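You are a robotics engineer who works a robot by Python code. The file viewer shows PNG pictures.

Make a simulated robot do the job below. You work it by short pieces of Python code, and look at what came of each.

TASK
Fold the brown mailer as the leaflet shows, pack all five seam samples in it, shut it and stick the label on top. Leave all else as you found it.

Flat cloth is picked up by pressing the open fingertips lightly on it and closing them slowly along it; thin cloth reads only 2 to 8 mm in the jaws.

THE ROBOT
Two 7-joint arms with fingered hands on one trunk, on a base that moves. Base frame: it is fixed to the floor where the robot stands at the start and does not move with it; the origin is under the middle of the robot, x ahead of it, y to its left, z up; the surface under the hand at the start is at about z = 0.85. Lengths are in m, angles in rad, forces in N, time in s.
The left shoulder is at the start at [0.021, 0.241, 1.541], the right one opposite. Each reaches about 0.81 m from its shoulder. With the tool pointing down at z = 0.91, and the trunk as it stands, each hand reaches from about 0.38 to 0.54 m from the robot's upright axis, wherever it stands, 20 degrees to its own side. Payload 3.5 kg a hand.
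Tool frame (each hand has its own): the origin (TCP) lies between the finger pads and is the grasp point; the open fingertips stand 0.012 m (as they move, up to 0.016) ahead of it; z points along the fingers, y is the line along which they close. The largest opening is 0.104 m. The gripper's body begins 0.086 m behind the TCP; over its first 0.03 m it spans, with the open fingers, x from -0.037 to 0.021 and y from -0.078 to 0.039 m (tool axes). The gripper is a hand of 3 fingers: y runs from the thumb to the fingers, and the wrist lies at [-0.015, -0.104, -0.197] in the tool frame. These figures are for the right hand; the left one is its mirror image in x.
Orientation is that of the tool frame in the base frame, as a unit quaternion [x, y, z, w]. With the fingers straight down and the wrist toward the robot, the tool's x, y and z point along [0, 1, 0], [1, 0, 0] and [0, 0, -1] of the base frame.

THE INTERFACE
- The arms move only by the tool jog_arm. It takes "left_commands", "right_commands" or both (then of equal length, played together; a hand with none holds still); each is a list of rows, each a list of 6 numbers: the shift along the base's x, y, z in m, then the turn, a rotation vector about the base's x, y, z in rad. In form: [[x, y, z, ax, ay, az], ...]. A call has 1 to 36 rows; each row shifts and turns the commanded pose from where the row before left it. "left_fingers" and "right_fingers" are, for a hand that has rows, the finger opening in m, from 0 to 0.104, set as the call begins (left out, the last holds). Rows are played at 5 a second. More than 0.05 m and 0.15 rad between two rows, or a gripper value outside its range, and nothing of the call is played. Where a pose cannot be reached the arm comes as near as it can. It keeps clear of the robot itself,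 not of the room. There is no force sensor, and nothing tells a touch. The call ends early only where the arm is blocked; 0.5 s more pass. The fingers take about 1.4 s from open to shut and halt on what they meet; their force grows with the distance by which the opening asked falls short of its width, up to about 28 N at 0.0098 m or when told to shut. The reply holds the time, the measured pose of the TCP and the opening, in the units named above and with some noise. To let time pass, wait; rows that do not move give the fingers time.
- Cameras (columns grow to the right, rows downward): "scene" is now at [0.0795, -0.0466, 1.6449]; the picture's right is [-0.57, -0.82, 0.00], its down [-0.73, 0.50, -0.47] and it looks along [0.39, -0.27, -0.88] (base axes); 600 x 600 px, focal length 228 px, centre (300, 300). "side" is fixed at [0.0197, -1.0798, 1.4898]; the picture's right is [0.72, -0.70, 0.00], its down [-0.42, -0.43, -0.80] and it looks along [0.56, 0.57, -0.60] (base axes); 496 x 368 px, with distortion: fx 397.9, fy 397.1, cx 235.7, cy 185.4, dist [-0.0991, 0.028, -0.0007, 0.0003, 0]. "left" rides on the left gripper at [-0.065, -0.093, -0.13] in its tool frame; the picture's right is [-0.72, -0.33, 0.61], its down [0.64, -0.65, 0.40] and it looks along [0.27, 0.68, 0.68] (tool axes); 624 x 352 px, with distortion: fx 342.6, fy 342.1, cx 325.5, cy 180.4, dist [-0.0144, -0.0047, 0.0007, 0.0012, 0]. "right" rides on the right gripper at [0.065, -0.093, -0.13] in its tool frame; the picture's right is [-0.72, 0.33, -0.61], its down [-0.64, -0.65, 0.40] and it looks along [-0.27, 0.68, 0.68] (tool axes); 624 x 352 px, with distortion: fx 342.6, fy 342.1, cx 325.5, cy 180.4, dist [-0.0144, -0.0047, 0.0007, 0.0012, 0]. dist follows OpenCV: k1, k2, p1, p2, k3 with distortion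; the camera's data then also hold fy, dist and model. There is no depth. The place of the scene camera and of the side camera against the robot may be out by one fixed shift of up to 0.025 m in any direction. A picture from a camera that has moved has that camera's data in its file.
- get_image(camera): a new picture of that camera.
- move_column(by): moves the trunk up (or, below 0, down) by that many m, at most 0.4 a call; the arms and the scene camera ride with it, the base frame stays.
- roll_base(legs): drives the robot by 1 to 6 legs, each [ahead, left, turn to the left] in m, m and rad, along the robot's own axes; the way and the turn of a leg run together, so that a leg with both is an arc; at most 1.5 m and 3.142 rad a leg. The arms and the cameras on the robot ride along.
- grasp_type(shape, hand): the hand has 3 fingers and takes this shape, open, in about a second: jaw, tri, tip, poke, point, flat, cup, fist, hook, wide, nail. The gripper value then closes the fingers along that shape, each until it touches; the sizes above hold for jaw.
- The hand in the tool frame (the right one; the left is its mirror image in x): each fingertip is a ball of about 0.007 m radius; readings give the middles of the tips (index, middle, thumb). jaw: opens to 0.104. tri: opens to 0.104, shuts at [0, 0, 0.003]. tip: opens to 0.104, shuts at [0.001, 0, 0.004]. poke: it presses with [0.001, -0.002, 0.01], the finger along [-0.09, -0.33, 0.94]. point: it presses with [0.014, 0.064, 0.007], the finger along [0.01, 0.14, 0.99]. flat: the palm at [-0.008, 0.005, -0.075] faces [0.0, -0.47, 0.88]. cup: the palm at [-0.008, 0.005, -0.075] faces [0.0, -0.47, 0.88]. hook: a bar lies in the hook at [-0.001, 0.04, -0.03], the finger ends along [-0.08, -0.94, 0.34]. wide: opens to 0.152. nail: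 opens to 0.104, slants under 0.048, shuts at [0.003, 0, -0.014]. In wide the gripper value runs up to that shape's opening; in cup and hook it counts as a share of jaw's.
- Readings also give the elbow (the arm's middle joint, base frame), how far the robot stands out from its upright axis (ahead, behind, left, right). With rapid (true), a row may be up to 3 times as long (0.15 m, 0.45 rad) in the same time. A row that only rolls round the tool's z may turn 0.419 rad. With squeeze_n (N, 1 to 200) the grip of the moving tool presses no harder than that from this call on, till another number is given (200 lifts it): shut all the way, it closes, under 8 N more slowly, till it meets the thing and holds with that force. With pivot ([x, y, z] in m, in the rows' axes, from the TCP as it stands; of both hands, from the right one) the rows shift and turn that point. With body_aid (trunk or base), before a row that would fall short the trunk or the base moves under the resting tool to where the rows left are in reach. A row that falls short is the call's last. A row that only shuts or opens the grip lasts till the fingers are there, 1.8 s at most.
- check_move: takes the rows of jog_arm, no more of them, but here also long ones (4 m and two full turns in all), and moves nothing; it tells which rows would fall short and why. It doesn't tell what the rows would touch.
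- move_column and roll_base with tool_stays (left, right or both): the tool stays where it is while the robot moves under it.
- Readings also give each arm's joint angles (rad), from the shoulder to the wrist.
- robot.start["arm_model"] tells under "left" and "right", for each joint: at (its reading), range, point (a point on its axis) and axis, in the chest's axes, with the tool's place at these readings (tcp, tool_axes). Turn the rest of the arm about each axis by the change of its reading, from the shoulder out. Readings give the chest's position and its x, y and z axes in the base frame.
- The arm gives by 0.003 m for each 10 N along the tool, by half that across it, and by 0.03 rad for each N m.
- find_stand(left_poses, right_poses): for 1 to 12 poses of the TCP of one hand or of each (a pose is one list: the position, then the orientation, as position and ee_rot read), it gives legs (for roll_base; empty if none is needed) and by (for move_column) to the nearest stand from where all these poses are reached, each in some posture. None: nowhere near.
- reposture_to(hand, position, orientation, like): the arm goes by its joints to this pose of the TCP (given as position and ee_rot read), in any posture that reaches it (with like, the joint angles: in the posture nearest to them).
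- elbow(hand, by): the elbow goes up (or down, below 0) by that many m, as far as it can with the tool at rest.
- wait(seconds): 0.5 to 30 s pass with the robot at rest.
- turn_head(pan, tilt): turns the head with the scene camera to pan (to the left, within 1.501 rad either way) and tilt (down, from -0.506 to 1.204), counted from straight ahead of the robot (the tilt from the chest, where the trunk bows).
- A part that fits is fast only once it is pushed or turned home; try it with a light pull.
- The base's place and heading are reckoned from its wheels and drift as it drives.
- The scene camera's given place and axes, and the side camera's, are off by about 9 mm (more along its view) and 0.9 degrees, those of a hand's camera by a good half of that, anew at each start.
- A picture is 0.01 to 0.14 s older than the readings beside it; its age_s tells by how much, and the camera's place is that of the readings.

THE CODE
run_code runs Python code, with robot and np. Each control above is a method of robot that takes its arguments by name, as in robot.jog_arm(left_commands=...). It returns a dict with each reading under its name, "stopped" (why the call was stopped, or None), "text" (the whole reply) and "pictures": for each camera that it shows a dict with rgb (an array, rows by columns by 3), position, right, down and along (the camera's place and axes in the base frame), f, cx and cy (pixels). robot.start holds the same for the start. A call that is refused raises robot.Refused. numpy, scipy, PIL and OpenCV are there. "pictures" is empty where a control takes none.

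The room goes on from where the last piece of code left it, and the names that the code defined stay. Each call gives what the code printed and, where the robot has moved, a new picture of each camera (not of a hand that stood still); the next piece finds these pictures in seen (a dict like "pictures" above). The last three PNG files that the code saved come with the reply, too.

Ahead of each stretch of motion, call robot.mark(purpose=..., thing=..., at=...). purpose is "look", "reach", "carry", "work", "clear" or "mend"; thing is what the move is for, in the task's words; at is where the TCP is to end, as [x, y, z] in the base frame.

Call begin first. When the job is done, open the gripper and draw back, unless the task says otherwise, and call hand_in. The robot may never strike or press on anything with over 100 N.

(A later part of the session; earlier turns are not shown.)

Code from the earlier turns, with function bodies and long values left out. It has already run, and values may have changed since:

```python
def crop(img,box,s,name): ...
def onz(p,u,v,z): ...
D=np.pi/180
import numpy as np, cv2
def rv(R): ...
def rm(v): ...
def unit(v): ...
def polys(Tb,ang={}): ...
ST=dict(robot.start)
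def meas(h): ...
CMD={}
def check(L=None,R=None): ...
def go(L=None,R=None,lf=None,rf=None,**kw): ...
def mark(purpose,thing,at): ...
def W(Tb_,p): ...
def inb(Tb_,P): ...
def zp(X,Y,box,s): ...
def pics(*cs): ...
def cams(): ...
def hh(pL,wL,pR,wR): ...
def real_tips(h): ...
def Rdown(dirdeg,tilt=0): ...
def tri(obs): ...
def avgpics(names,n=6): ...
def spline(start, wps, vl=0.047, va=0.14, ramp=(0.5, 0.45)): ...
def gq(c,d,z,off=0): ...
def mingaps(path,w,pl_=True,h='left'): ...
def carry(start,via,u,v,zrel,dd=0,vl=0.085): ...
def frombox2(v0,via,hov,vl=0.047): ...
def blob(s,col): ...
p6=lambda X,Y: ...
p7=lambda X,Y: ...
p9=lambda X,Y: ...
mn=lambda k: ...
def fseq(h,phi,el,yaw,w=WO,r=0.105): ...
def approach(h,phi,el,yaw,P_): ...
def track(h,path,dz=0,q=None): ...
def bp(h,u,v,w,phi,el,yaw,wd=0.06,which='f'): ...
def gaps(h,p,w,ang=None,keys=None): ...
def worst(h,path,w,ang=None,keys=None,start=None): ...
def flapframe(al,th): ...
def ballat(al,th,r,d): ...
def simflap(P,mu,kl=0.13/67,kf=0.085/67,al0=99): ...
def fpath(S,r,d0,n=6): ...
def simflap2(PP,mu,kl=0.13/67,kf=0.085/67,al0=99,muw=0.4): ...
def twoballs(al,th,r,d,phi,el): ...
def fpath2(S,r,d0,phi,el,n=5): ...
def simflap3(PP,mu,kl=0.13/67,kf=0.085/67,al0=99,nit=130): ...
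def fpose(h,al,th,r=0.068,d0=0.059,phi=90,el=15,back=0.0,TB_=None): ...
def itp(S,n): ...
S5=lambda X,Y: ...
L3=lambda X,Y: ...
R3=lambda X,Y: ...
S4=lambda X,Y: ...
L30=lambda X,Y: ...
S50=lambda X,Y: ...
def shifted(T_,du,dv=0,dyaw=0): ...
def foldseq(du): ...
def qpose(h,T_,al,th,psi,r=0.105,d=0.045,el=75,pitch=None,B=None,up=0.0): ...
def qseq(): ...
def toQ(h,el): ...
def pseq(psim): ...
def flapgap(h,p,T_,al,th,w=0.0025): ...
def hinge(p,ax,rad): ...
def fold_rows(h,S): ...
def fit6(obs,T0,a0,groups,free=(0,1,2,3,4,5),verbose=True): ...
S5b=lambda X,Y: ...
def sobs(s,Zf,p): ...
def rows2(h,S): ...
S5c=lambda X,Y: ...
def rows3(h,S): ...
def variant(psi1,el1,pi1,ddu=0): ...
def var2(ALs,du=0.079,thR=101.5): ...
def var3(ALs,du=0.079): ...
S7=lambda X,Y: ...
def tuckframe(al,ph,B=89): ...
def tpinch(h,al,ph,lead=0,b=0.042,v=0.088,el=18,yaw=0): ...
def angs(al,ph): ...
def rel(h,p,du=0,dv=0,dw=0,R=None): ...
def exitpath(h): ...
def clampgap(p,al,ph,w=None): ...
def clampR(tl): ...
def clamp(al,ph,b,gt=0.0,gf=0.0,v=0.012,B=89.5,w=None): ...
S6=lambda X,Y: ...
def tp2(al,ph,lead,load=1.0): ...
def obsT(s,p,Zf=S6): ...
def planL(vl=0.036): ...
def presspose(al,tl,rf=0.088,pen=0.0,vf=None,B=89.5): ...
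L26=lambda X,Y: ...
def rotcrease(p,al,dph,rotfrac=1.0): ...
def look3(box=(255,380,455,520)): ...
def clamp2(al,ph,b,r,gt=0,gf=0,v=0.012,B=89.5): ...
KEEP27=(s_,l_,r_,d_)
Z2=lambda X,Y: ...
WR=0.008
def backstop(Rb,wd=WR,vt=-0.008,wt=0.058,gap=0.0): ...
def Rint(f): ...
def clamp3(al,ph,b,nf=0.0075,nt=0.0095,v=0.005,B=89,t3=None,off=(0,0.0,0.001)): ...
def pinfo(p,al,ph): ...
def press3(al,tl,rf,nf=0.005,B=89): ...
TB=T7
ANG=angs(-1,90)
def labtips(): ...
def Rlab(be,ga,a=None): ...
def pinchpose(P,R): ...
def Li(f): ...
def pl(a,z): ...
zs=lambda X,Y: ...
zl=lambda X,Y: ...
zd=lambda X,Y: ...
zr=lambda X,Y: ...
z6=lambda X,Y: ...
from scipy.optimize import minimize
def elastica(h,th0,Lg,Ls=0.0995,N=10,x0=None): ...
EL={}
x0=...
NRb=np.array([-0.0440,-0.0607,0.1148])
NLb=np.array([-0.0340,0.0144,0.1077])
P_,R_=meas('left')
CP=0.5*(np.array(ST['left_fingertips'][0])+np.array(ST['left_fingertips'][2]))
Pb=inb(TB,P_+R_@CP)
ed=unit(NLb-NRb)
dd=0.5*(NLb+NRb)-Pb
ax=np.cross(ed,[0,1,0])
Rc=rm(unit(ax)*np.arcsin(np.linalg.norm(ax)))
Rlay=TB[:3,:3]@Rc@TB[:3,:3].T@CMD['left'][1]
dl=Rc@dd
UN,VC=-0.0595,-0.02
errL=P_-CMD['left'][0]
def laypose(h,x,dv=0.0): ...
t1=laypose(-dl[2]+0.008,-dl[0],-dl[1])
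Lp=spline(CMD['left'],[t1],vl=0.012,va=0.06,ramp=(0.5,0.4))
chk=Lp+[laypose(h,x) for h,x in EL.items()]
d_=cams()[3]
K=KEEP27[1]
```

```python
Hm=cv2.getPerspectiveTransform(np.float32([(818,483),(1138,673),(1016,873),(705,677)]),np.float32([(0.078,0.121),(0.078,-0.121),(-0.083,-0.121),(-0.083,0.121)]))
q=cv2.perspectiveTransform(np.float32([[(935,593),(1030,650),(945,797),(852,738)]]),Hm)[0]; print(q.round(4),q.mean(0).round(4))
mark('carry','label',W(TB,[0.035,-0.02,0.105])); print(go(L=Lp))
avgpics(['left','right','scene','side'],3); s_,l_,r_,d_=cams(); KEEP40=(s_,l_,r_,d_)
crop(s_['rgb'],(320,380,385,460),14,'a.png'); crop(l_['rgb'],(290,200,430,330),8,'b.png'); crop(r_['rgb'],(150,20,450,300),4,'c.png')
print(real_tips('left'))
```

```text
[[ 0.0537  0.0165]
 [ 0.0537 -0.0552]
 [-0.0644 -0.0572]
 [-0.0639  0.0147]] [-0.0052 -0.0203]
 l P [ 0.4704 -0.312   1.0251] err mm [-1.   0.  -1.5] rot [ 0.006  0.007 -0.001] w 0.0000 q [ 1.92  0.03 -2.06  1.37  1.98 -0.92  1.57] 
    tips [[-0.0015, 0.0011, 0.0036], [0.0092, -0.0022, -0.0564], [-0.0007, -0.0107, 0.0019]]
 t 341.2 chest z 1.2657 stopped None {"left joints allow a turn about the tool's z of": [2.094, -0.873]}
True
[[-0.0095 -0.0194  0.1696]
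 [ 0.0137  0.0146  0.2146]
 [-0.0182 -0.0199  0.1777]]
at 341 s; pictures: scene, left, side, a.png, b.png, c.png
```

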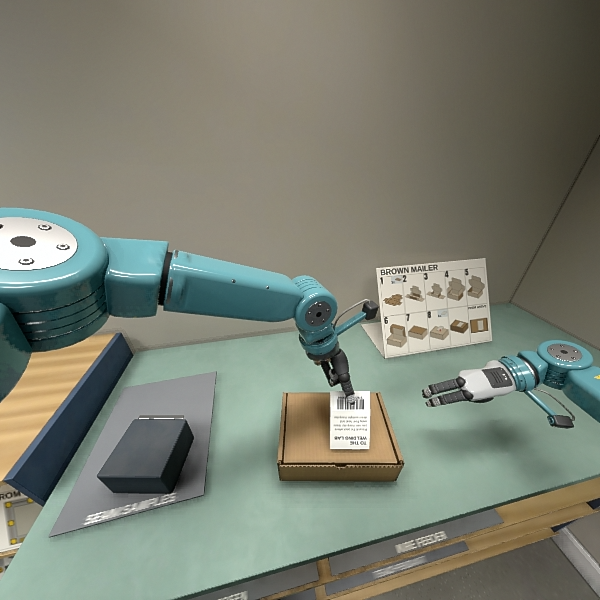

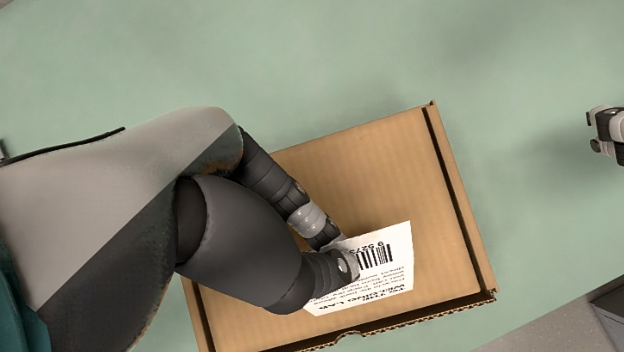

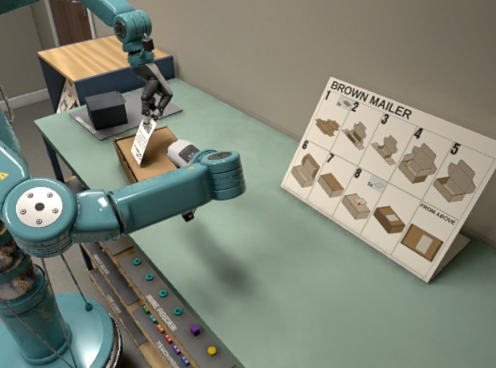

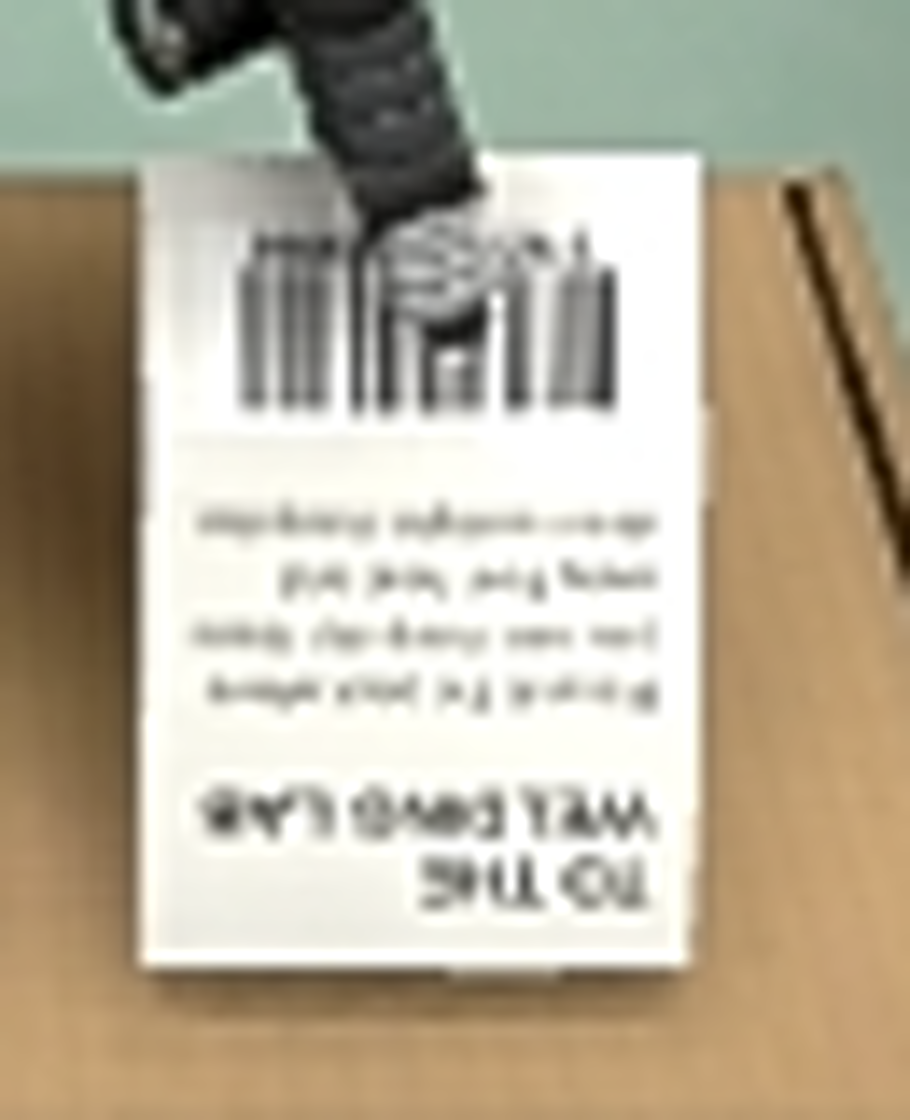

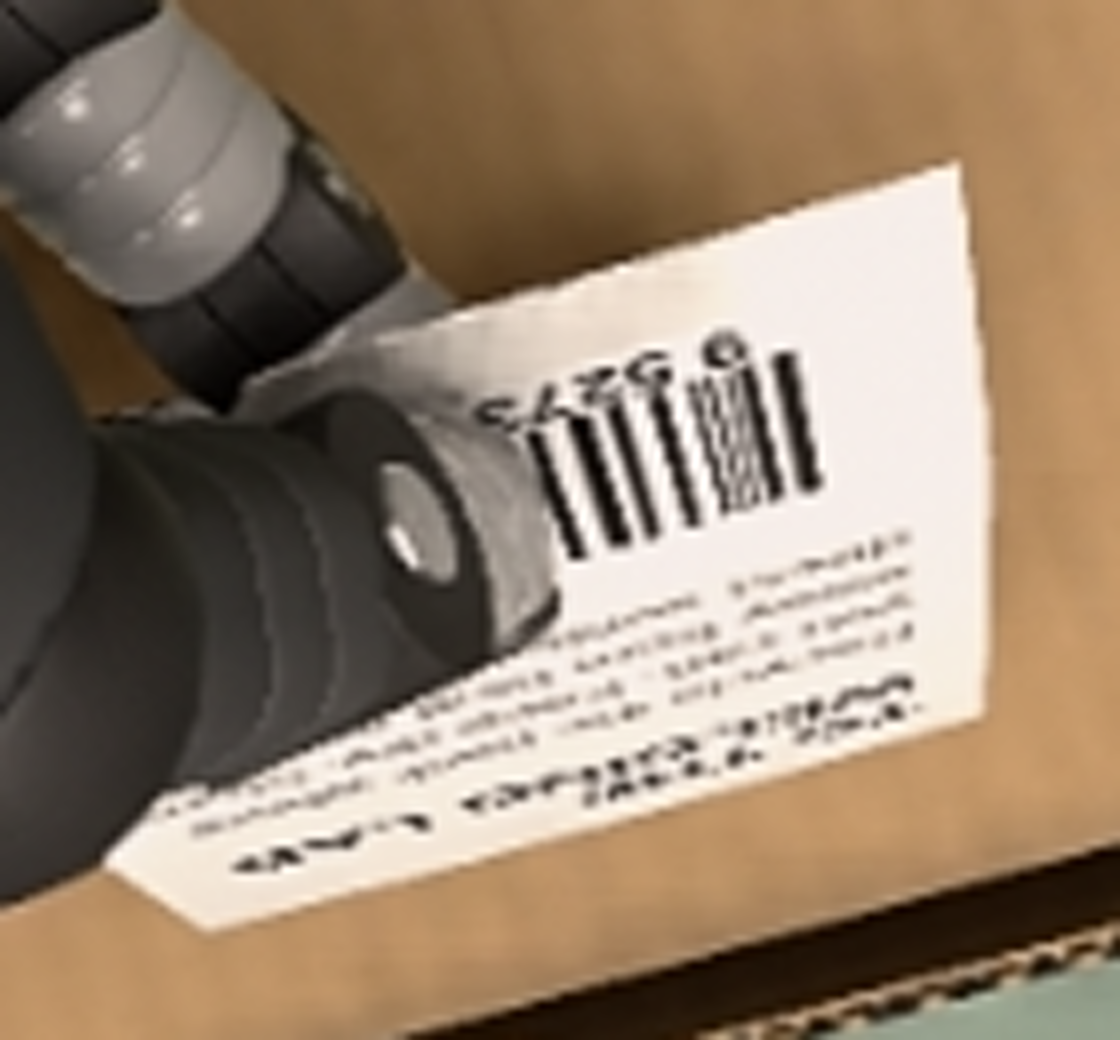

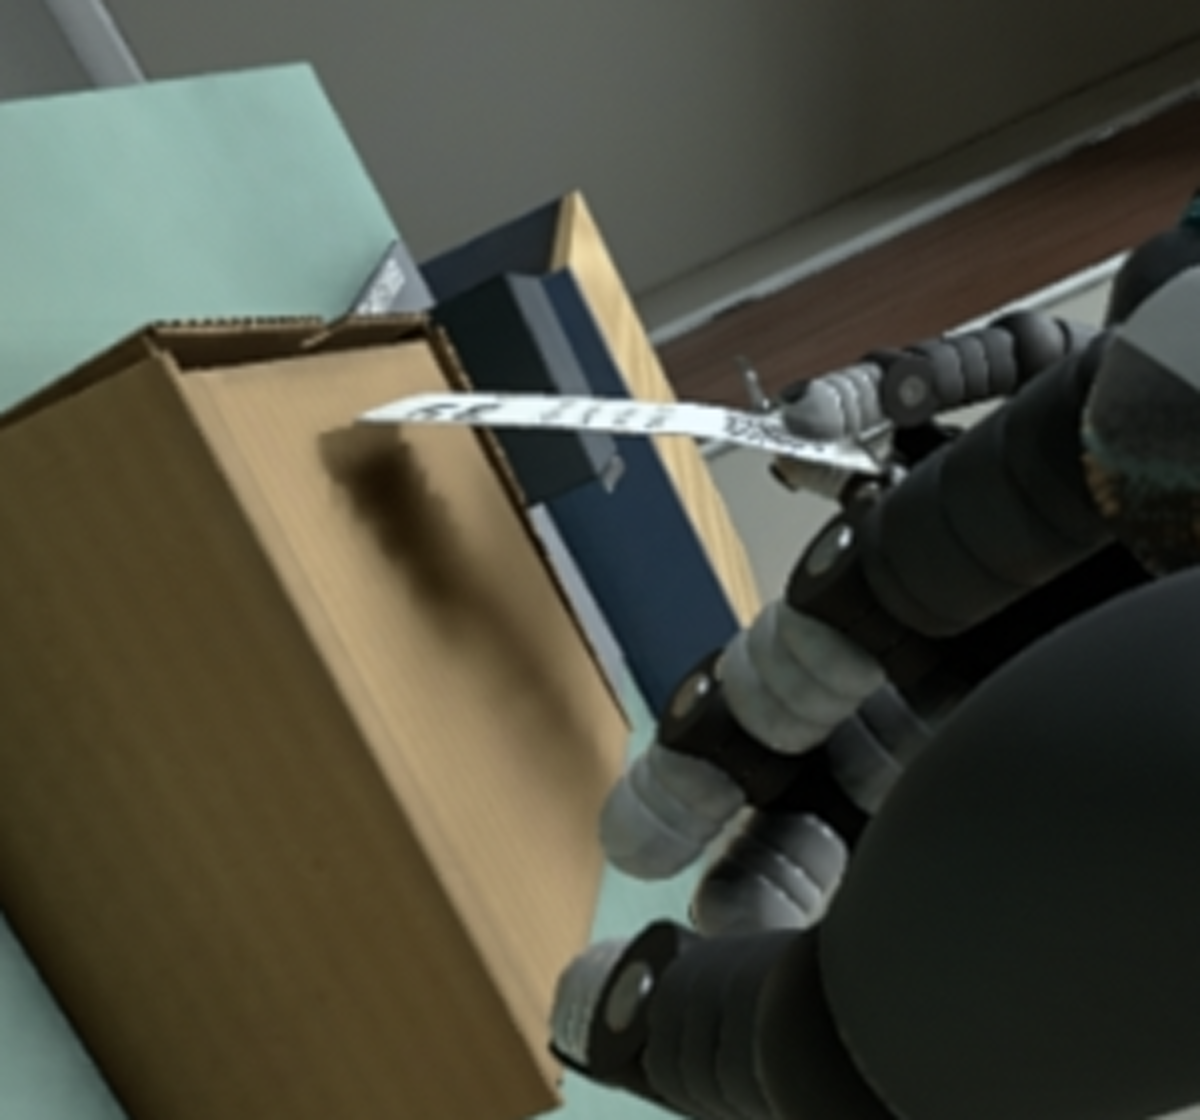

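```python
YB=np.degrees(np.arctan2(TB[1,0],TB[0,0]))
def Rpress(tl): return rm(tl*D*TB[:3,0])@Rdown(YB+90)
print([(Rpress(4.5)@np.array(t)).round(4) for t in ST['right_fingertips']])
def lidw(u): return 0.0758+(u+0.078)/0.151*0.0035
def rpress(u,v,dw,tl=4.5): return (W(TB,[u,v,lidw(u)+0.0107+dw]),Rpress(tl))
errL=meas('left')[0]-CMD['left'][0]
def laypose(h,x,dv=0.0): 
    p=pinchpose(W(TB,[UN+x,VC+dv,0.0765+h]),Rlay); return (p[0]-errL,p[1])
HS=[(0.092,0.046),(0.087,0.048),(0.082,0.0555),(0.075,0.0645),(0.065,0.074),(0.055,0.0805),(0.045,0.0855),(0.036,0.0888),(0.030,0.0907)]
Lp=[laypose(*a) for a in HS]
R0=CMD['right']; waitR=rpress(-0.046,-0.125,0.035)
Rp=spline(R0,[waitR],vl=0.03,va=0.13); print(len(Rp),np.degrees(np.linalg.norm(rv(waitR[1]@R0[1].T))))
while len(Lp)<len(Rp): Lp.append(Lp[-1])
while len(Rp)<len(Lp): Rp.append(Rp[-1])
Q,e,m=track('right',Rp+[rpress(-0.046,-0.02,0.015),rpress(-0.046,-0.02,0),rpress(0.0,-0.02,0),rpress(0.045,-0.02,0)]); print(Q[-5:].round(2),e,m.round(2))
print(worst('right',Rp,WR),[round(hh(a,0.002,b,WR),3) for a,b in zip(Lp,Rp)],hh(Lp[-1],0.002,rpress(-0.046,-0.02,0),WR),gaps('left',Lp[-1],0.002))
print(check(L=Lp,R=Rp))
```

```text
[array([-0.0026,  0.0124, -0.0036]), array([ 0.0133,  0.008 , -0.0038]), array([-0.003 , -0.0106, -0.0036])]
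7 36.616134648351775
[[ 0.85  0.95 -0.84  1.83 -1.42  1.24  2.21]
 [ 0.9   0.7  -0.97  1.83 -1.65  1.18  2.44]
 [ 0.87  0.69 -0.98  1.81 -1.67  1.16  2.42]
 [ 0.96  0.6  -0.99  1.59 -1.61  1.19  2.3 ]
 [ 1.05  0.51 -1.01  1.34 -1.55  1.22  2.16]] 1.7715320938042867e-05 [1.85 0.91 1.56 0.68 1.2  0.62 0.56]
Traceback (most recent call last):
  File "code349", line 17, in <module>
    print(worst('right',Rp,WR),[round(hh(a,0.002,b,WR),3) for a,b in zip(Lp,Rp)],hh(Lp[-1],0.002,rpress(-0.046,-0.02,0),WR),gaps('left',Lp[-1],0.002))
          ~~~~~^^^^^^^^^^^^^^^
  File "code230", line 17, in worst
    st=start or CMD[h]; G=[gaps(h,p,w,ang,keys) for p in dense(st,path,3)+lagged(st,path)]
                           ~~~~^^^^^^^^^^^^^^^^
  File "code230", line 12, in gaps
    S=hsph(h,p,w); pl=polys(TB,ANG if ang is None else ang)
                      ~~~~~^^^^^^^^^^^^^^^^^^^^^^^^^^^^^^^^
TypeError: unsupported operand type(s) for +: 'float' and 'list'
at 341 s; pictures: none, as the robot has not moved
```

```python
LAY=list(HS)
HS=0.079
print(polys(np.eye(4),ANG)['tR'].round(4))
print(worst('right',Rp,WR),[round(float(hh(a,0.002,b,WR)),3) for a,b in zip(Lp,Rp)],hh(Lp[-1],0.002,rpress(-0.046,-0.02,0),WR),{k:round(float(v),4) for k,v in gaps('left',Lp[-1],0.002).items()})
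print(check(L=Lp,R=Rp))
```

```text
[[-0.0735 -0.1195  0.079 ]
 [-0.0735 -0.1125  0.079 ]
 [ 0.0735 -0.1125  0.079 ]
 [ 0.0735 -0.1195  0.079 ]]
{'lid': 35, 'sR': 33, 'tR': 32, 'iR': 32, 'dR': 35} [0.139, 0.124, 0.107, 0.092, 0.081, 0.076, 0.075, 0.079, 0.082] 0.04218216940451308 {'F': 0.1077, 'B': 0.017, 'lid': 0.0105, 'tuck': 0.0983, 'sL': 0.099, 'tL': 0.0931, 'iL': 0.0931, 'dL': 0.0893, 'sR': 0.0923, 'tR': 0.0855, 'iR': 0.0855, 'dR': 0.0819, 'disp': 0.2964, 'lab': 0.3094}
check(9 rows/1): every row is in reach
True
at 341 s; pictures: scene, side
```

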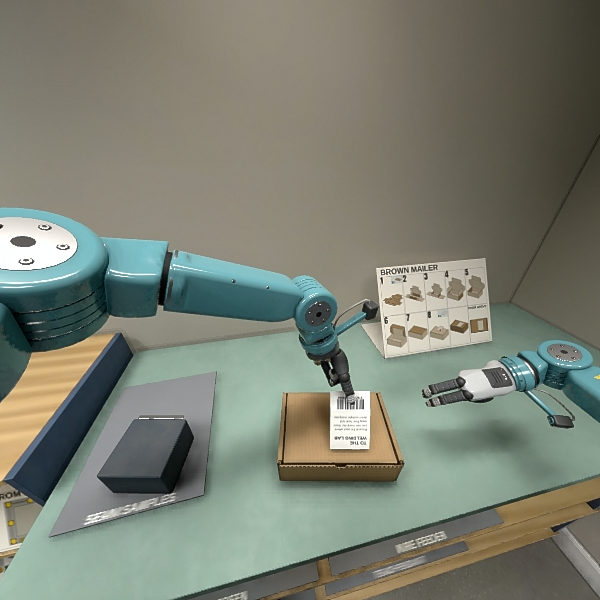

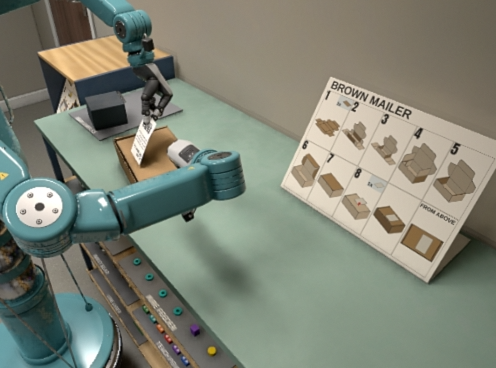

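```python
mark('carry','label',Lp[-1][0]); print(go(L=Lp,R=Rp))
avgpics(['left','right','scene','side'],3); s_,l_,r_,d_=cams(); KEEP41=(s_,l_,r_,d_)
crop(s_['rgb'],(265,360,445,500),7,'a.png'); crop(l_['rgb'],(200,100,624,352),3,'b.png'); crop(r_['rgb'],(100,0,500,352),3,'c.png')
print(real_tips('left'),real_tips('right'))
```

```text
l P [ 0.5124 -0.3251  0.958 ] err mm [-2.2 -0.4 -1.4] rot [ 0.005  0.005 -0.   ] w 0.0000 q [ 1.67 -0.04 -1.99  1.03  1.87 -0.98  1.38] 
    tips [[-0.0015, 0.0011, 0.0036], [0.0092, -0.0022, -0.0564], [-0.0007, -0.0107, 0.0019]]
 r P [ 0.4048 -0.4064  0.9749] err mm [-0.4 -0.5  0.2] rot [-0.    -0.003 -0.005] w 0.0074 q [ 0.87  0.96 -0.87  1.84 -1.41  1.22  2.22] 
    tips [[0.0059, 0.0109, 0.0045], [-0.0106, 0.011, 0.0047], [0.0, -0.0113, 0.0027]]
 t 343.4 chest z 1.2652 stopped None {"left joints allow a turn about the tool's z of": [1.571, -0.524], "right joints allow a turn about the tool's z of": [0.524, -1.92]}
True
[[ 0.0345 -0.0205  0.1025]
 [ 0.0576  0.0136  0.1475]
 [ 0.0258 -0.021   0.1106]] [[-0.0521 -0.1143  0.1188]
 [-0.0356 -0.1143  0.1186]
 [-0.0463 -0.1366  0.1188]]
at 343 s; pictures: scene, right, left, side, a.png, b.png, c.png
```

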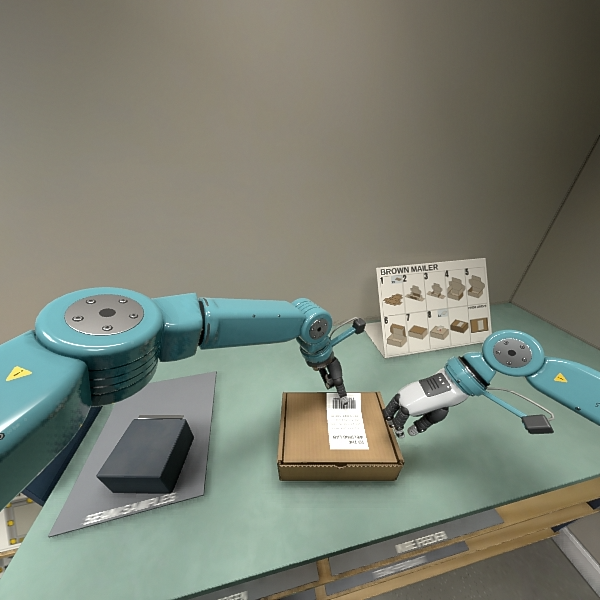

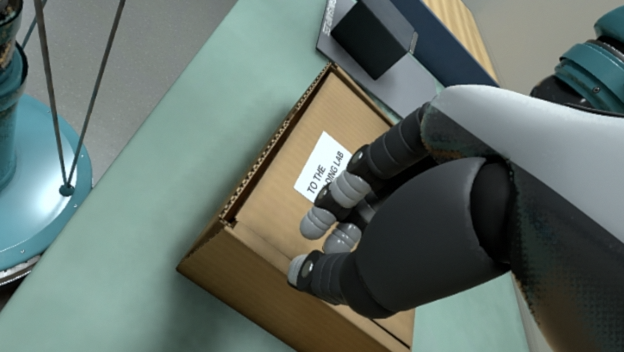

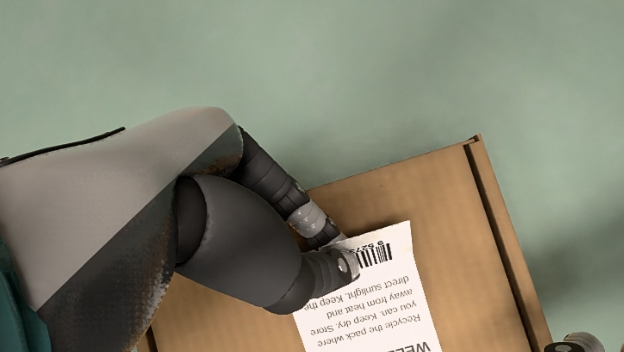

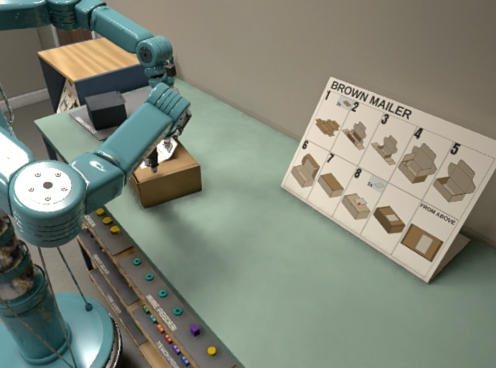

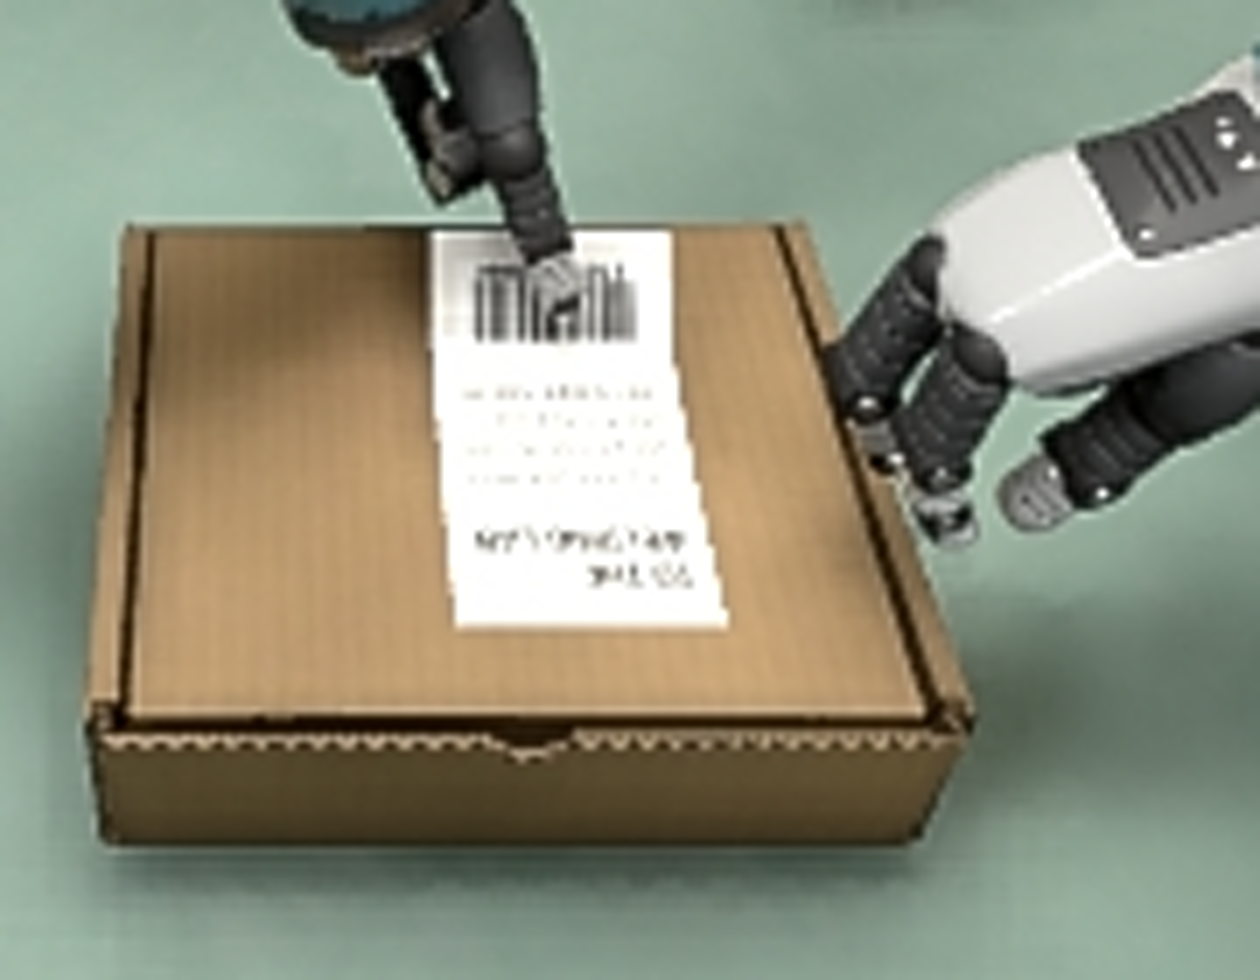

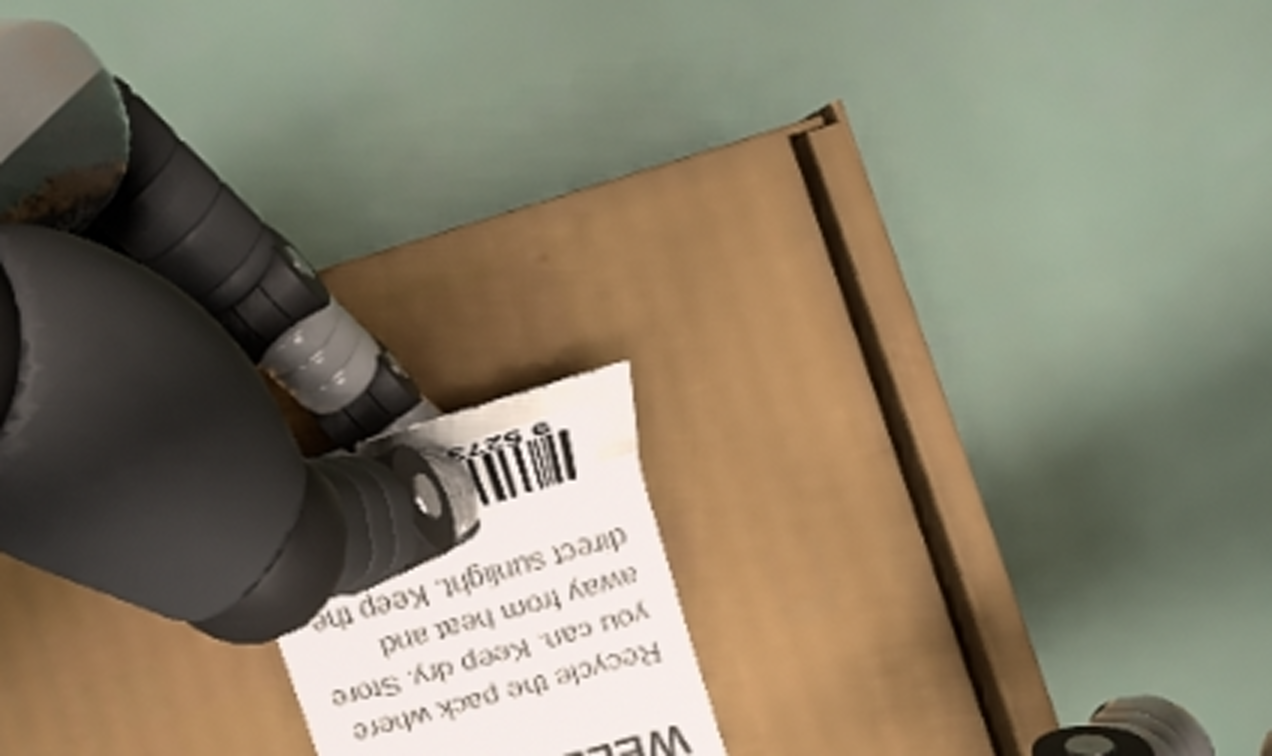

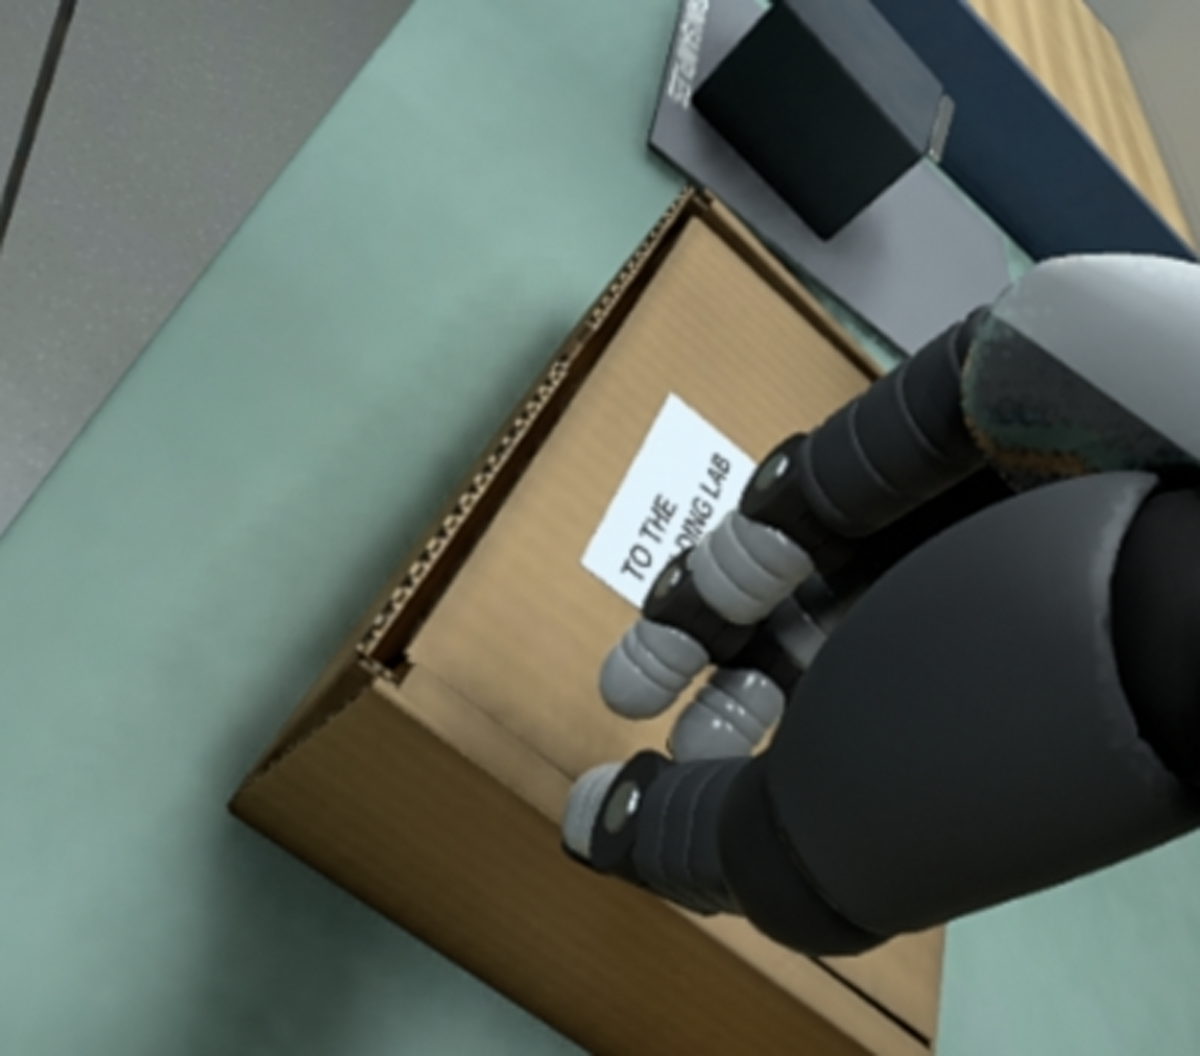

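```python
z7=lambda X,Y:zp(X,Y,(265,360),7); z3=lambda X,Y:zp(X,Y,(100,0),3)
for nm,a,b in[('NL',(457,628),(672,393)),('NR',(729,627),(580,563)),('lidFL',(130,715),(695,215)),('lidFR',(925,717),(408,655))]:
    X,e=tri([(s_,z7(*a)),(r_,z3(*b))]); print(nm,inb(TB,onz(s_,*z7(*a),0.9287)).round(4),inb(TB,onz(r_,*z3(*b),0.9287)).round(4),inb(TB,X).round(4),np.round(e,4))
```

```text
NL [-0.0562  0.0179  0.0762] [-0.0548  0.0196  0.0762] [-0.0558  0.018   0.077 ] [0.0007 0.0007]
NR [-0.0559 -0.0596  0.0762] [-0.0551 -0.0573  0.0762] [-0.0561 -0.0592  0.0778] [0.0005 0.0005]
lidFL [-0.0783  0.1097  0.0762] [-0.0779  0.1088  0.0762] [-0.078   0.1097  0.0757] [0.0001 0.0001]
lidFR [-0.0787 -0.1072  0.0762] [-0.0768 -0.1065  0.0762] [-0.0778 -0.1071  0.0764] [0.0009 0.0009]
at 343 s; pictures: none, as the robot has not moved
```

```python
VC=-0.0205; U0=-0.043
R0=CMD['right']
Rp=spline(R0,[rpress(U0,-0.05,0.022),rpress(U0,VC,0.007)],vl=0.035,ramp=(0.6,0.4))+[rpress(U0,VC,0.001),rpress(U0,VC,-0.003)]
print(len(Rp),[round(float(hh(CMD['left'],0.002,b,WR)),3) for b in Rp])
if check(R=Rp):
    mark('work','label (press it on)',Rp[-1][0]); print(go(R=Rp))
print(real_tips('right'))
pics('scene','right'); s_,l_,r_,d_=cams()
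crop(s_['rgb'],(265,360,445,500),7,'a.png'); crop(r_['rgb'],(100,0,500,352),3,'c.png')
```

```text
7 [0.068, 0.052, 0.041, 0.043, 0.041, 0.039, 0.039]
check(7 rows/1): every row is in reach
 r P [ 0.4368 -0.306   0.941 ] err mm [0.  0.3 4.2] rot [-0.002 -0.003 -0.005] w 0.0073 q [ 0.9   0.69 -1.    1.8  -1.66  1.14  2.42] 
    tips [[0.0059, 0.0109, 0.0045], [-0.0106, 0.011, 0.0047], [0.0, -0.0113, 0.0027]]
 t 345.0 chest z 1.2656 stopped None {"right joints allow a turn about the tool's z of": [0.873, -0.873]}
True
[[-0.0489 -0.009   0.0848]
 [-0.0324 -0.009   0.0847]
 [-0.0431 -0.0313  0.0849]]
at 345 s; pictures: scene, right, side, a.png, c.png
```

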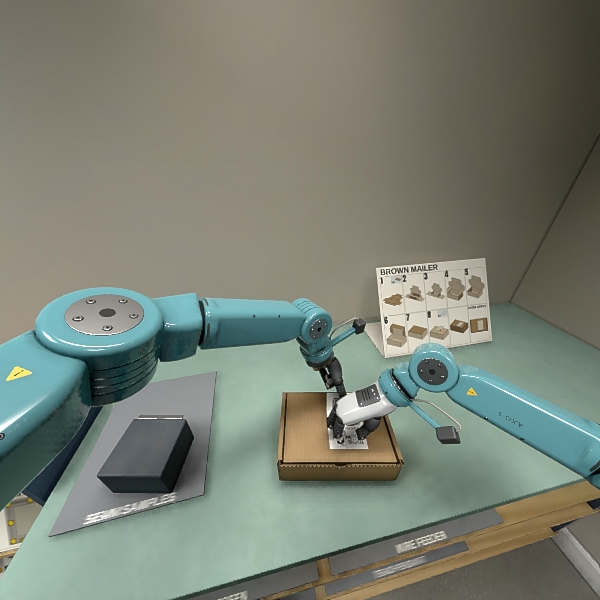

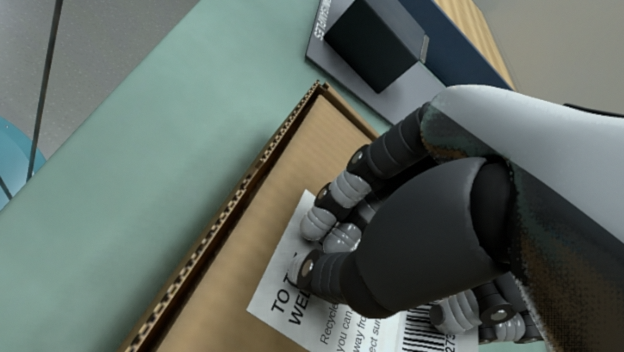

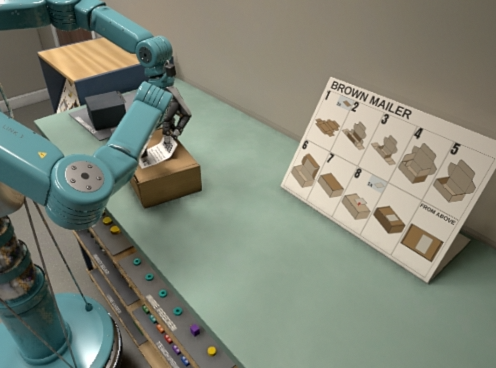

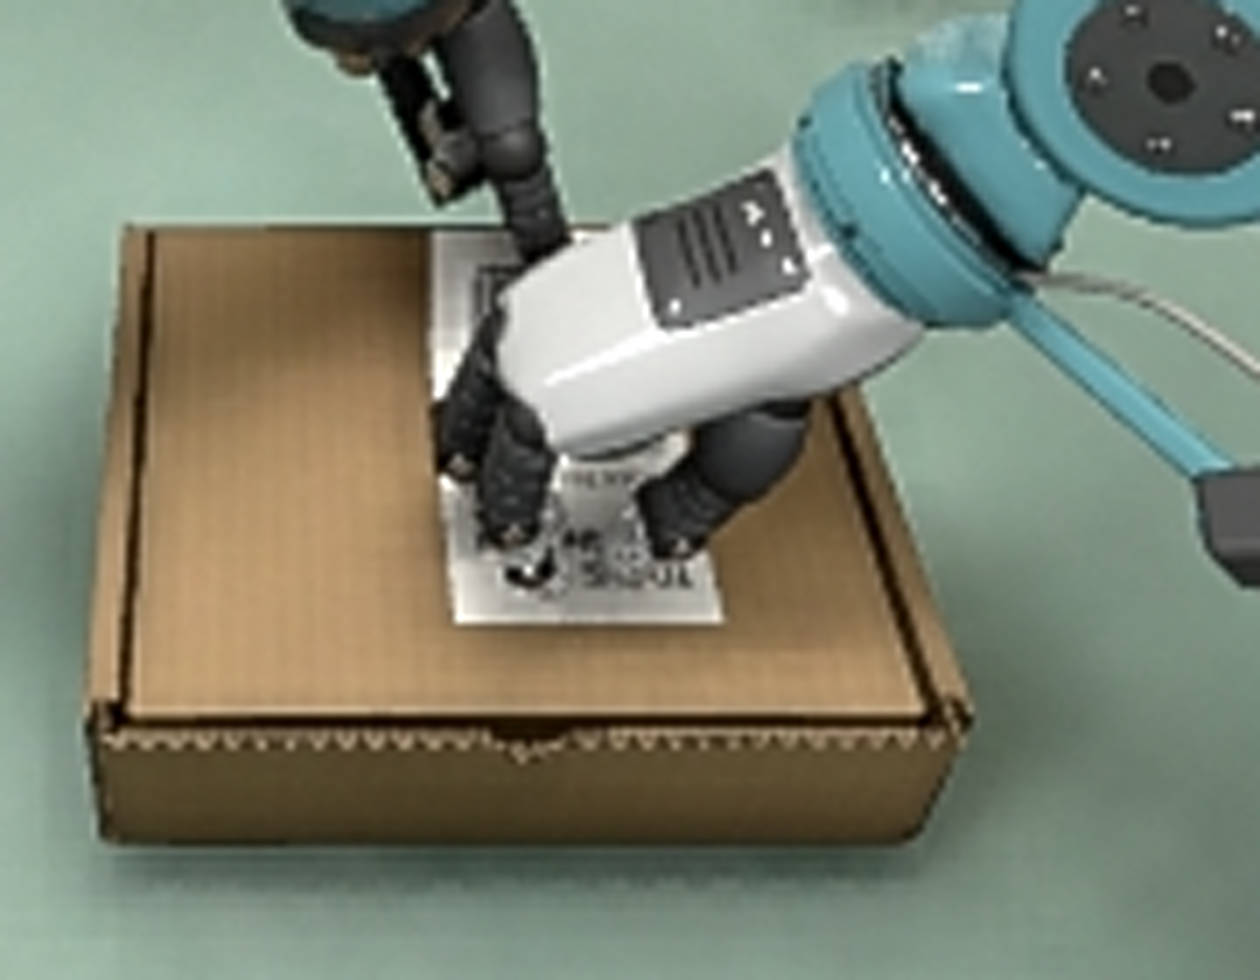

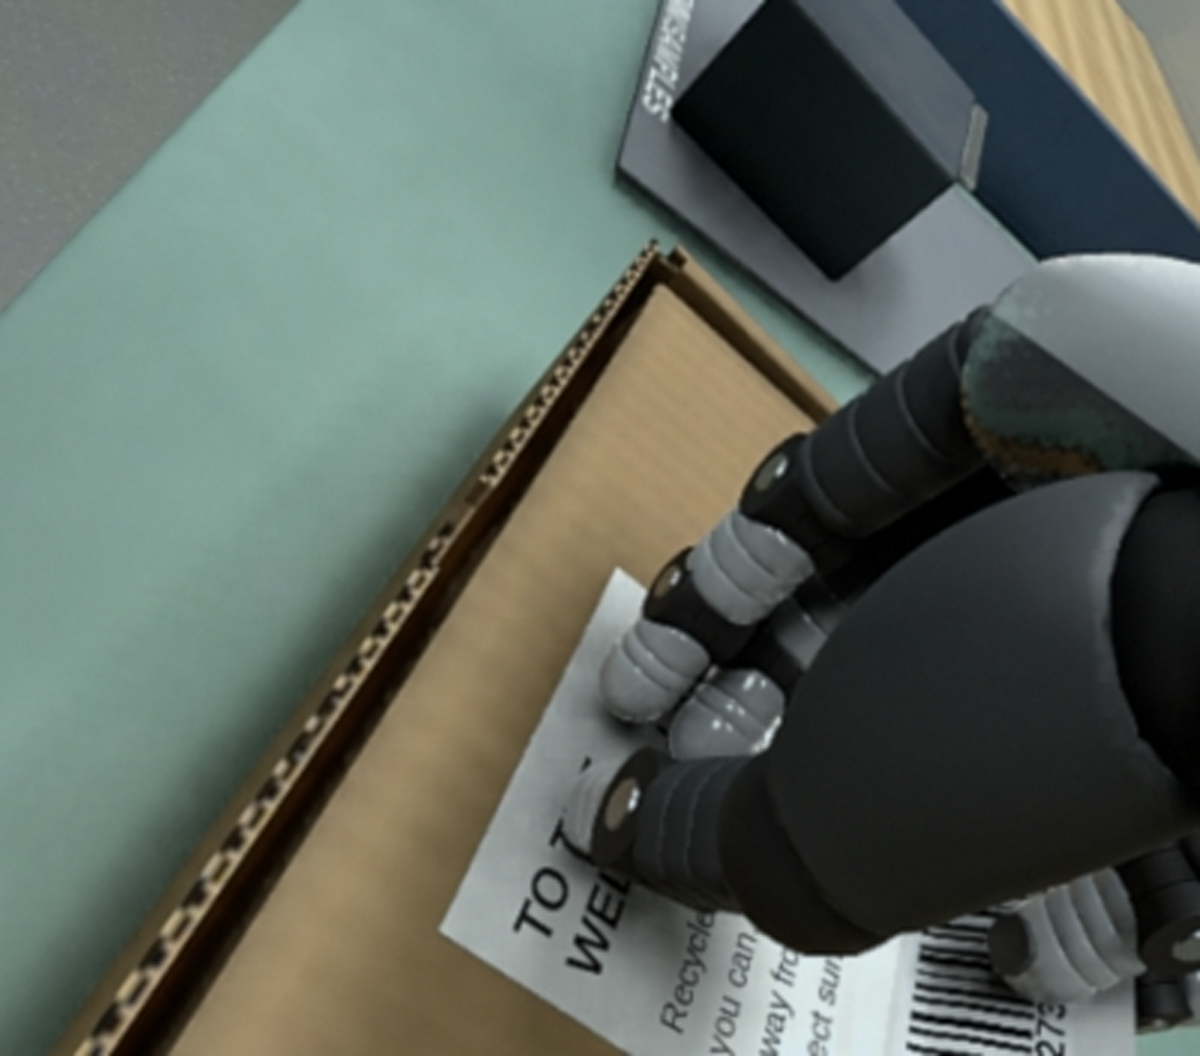

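```python
L0=CMD['left']; errL=meas('left')[0]-L0[0]; IDX=np.array([0,0.016,0.004])
def lidx(u,v,w): return (W(TB,[u,v,w])-Rlay@IDX-errL,Rlay)
i0=inb(TB,meas('left')[0]+Rlay@IDX); print(i0.round(4))
Lp=[L0,lidx(i0[0]+0.008,i0[1],i0[2]),lidx(i0[0]+0.020,i0[1],i0[2]+0.001),lidx(i0[0]+0.030,i0[1]+0.004,i0[2]+0.004)]
Lp+=spline(Lp[-1],[lidx(0.077,0.015,0.106),lidx(0.052,0.06,0.106),lidx(0.038,0.072,0.093)],vl=0.03,ramp=(0.6,0.4))+[lidx(0.037,0.072,0.086),lidx(0.037,0.072,0.0795)]
print(len(Lp),check(L=Lp))
for p in Lp: print(inb(TB,p[0]+errL+Rlay@IDX).round(3),inb(TB,p[0]+errL+Rlay@np.array([0.012,0.035,-0.03])).round(3),round(float(hh(p,0.018,CMD['right'],WR)),3))
for u in(-0.04,0,0.045): print(hh(Lp[-1],0.018,rpress(u,VC,0),WR),hh(Lp[-1],0.018,rpress(u,VC,0,1.9),0.044))
```

```text
[ 0.0451 -0.0171  0.0932]
check(11 rows/1): every row is in reach
11 True
[ 0.045 -0.017  0.093] [0.072 0.011 0.105] 0.036
[ 0.053 -0.017  0.093] [0.08  0.011 0.105] 0.044
[ 0.065 -0.017  0.094] [0.092 0.011 0.106] 0.055
[ 0.075 -0.013  0.097] [0.102 0.015 0.109] 0.064
[0.078 0.003 0.104] [0.105 0.031 0.115] 0.065
[0.072 0.027 0.106] [0.099 0.055 0.118] 0.064
[0.058 0.052 0.106] [0.085 0.08  0.118] 0.057
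[0.045 0.067 0.101] [0.072 0.095 0.113] 0.054
[0.038 0.072 0.093] [0.065 0.1   0.105] 0.053
[0.037 0.072 0.086] [0.064 0.1   0.098] 0.053
[0.037 0.072 0.08 ] [0.064 0.1   0.091] 0.054
0.0523986427237539 0.0428014967354758
0.03825220720464565 0.02579068979881584
0.04841379009928571 0.036763443252418336
at 345 s; pictures: scene, side
```

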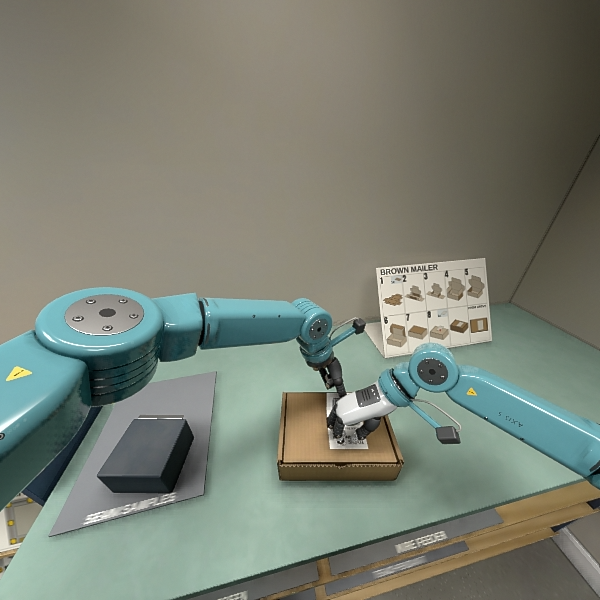

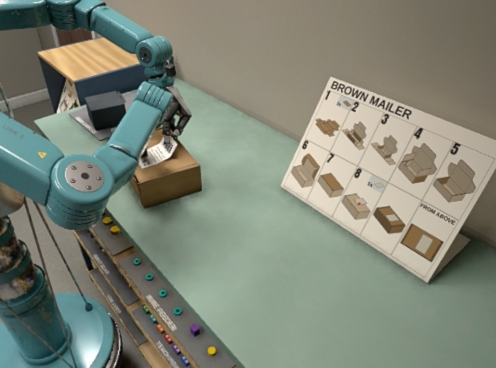

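```python
LH=Lp
mark('clear','label',LH[3][0]); print(go(L=LH[:4],lf=0.018))
print(real_tips('left'))
pics('scene','left','right','side'); s_,l_,r_,d_=cams()
crop(s_['rgb'],(265,360,445,500),7,'a.png'); crop(l_['rgb'],(200,100,624,352),3,'b.png'); crop(d_['rgb'],(110,100,220,215),9,'c.png')
```

```text
l P [ 0.5426 -0.3285  0.961 ] err mm [-1.9  0.6 -2.4] rot [ 0.005  0.008 -0.001] w 0.0198 q [ 1.59 -0.09 -1.85  0.8   1.82 -1.09  1.23] 
    tips [[0.0001, 0.0161, 0.0037], [0.0091, -0.0046, -0.0486], [-0.0004, -0.0166, 0.0028]]
 t 347.1 chest z 1.264 stopped None {"left joints allow a turn about the tool's z of": [1.222, -0.349]}
True
[[ 0.0756 -0.0117  0.096 ]
 [ 0.082   0.0149  0.1459]
 [ 0.0506 -0.017   0.1164]]
at 347 s; pictures: scene, left, side, a.png, b.png, c.png
```

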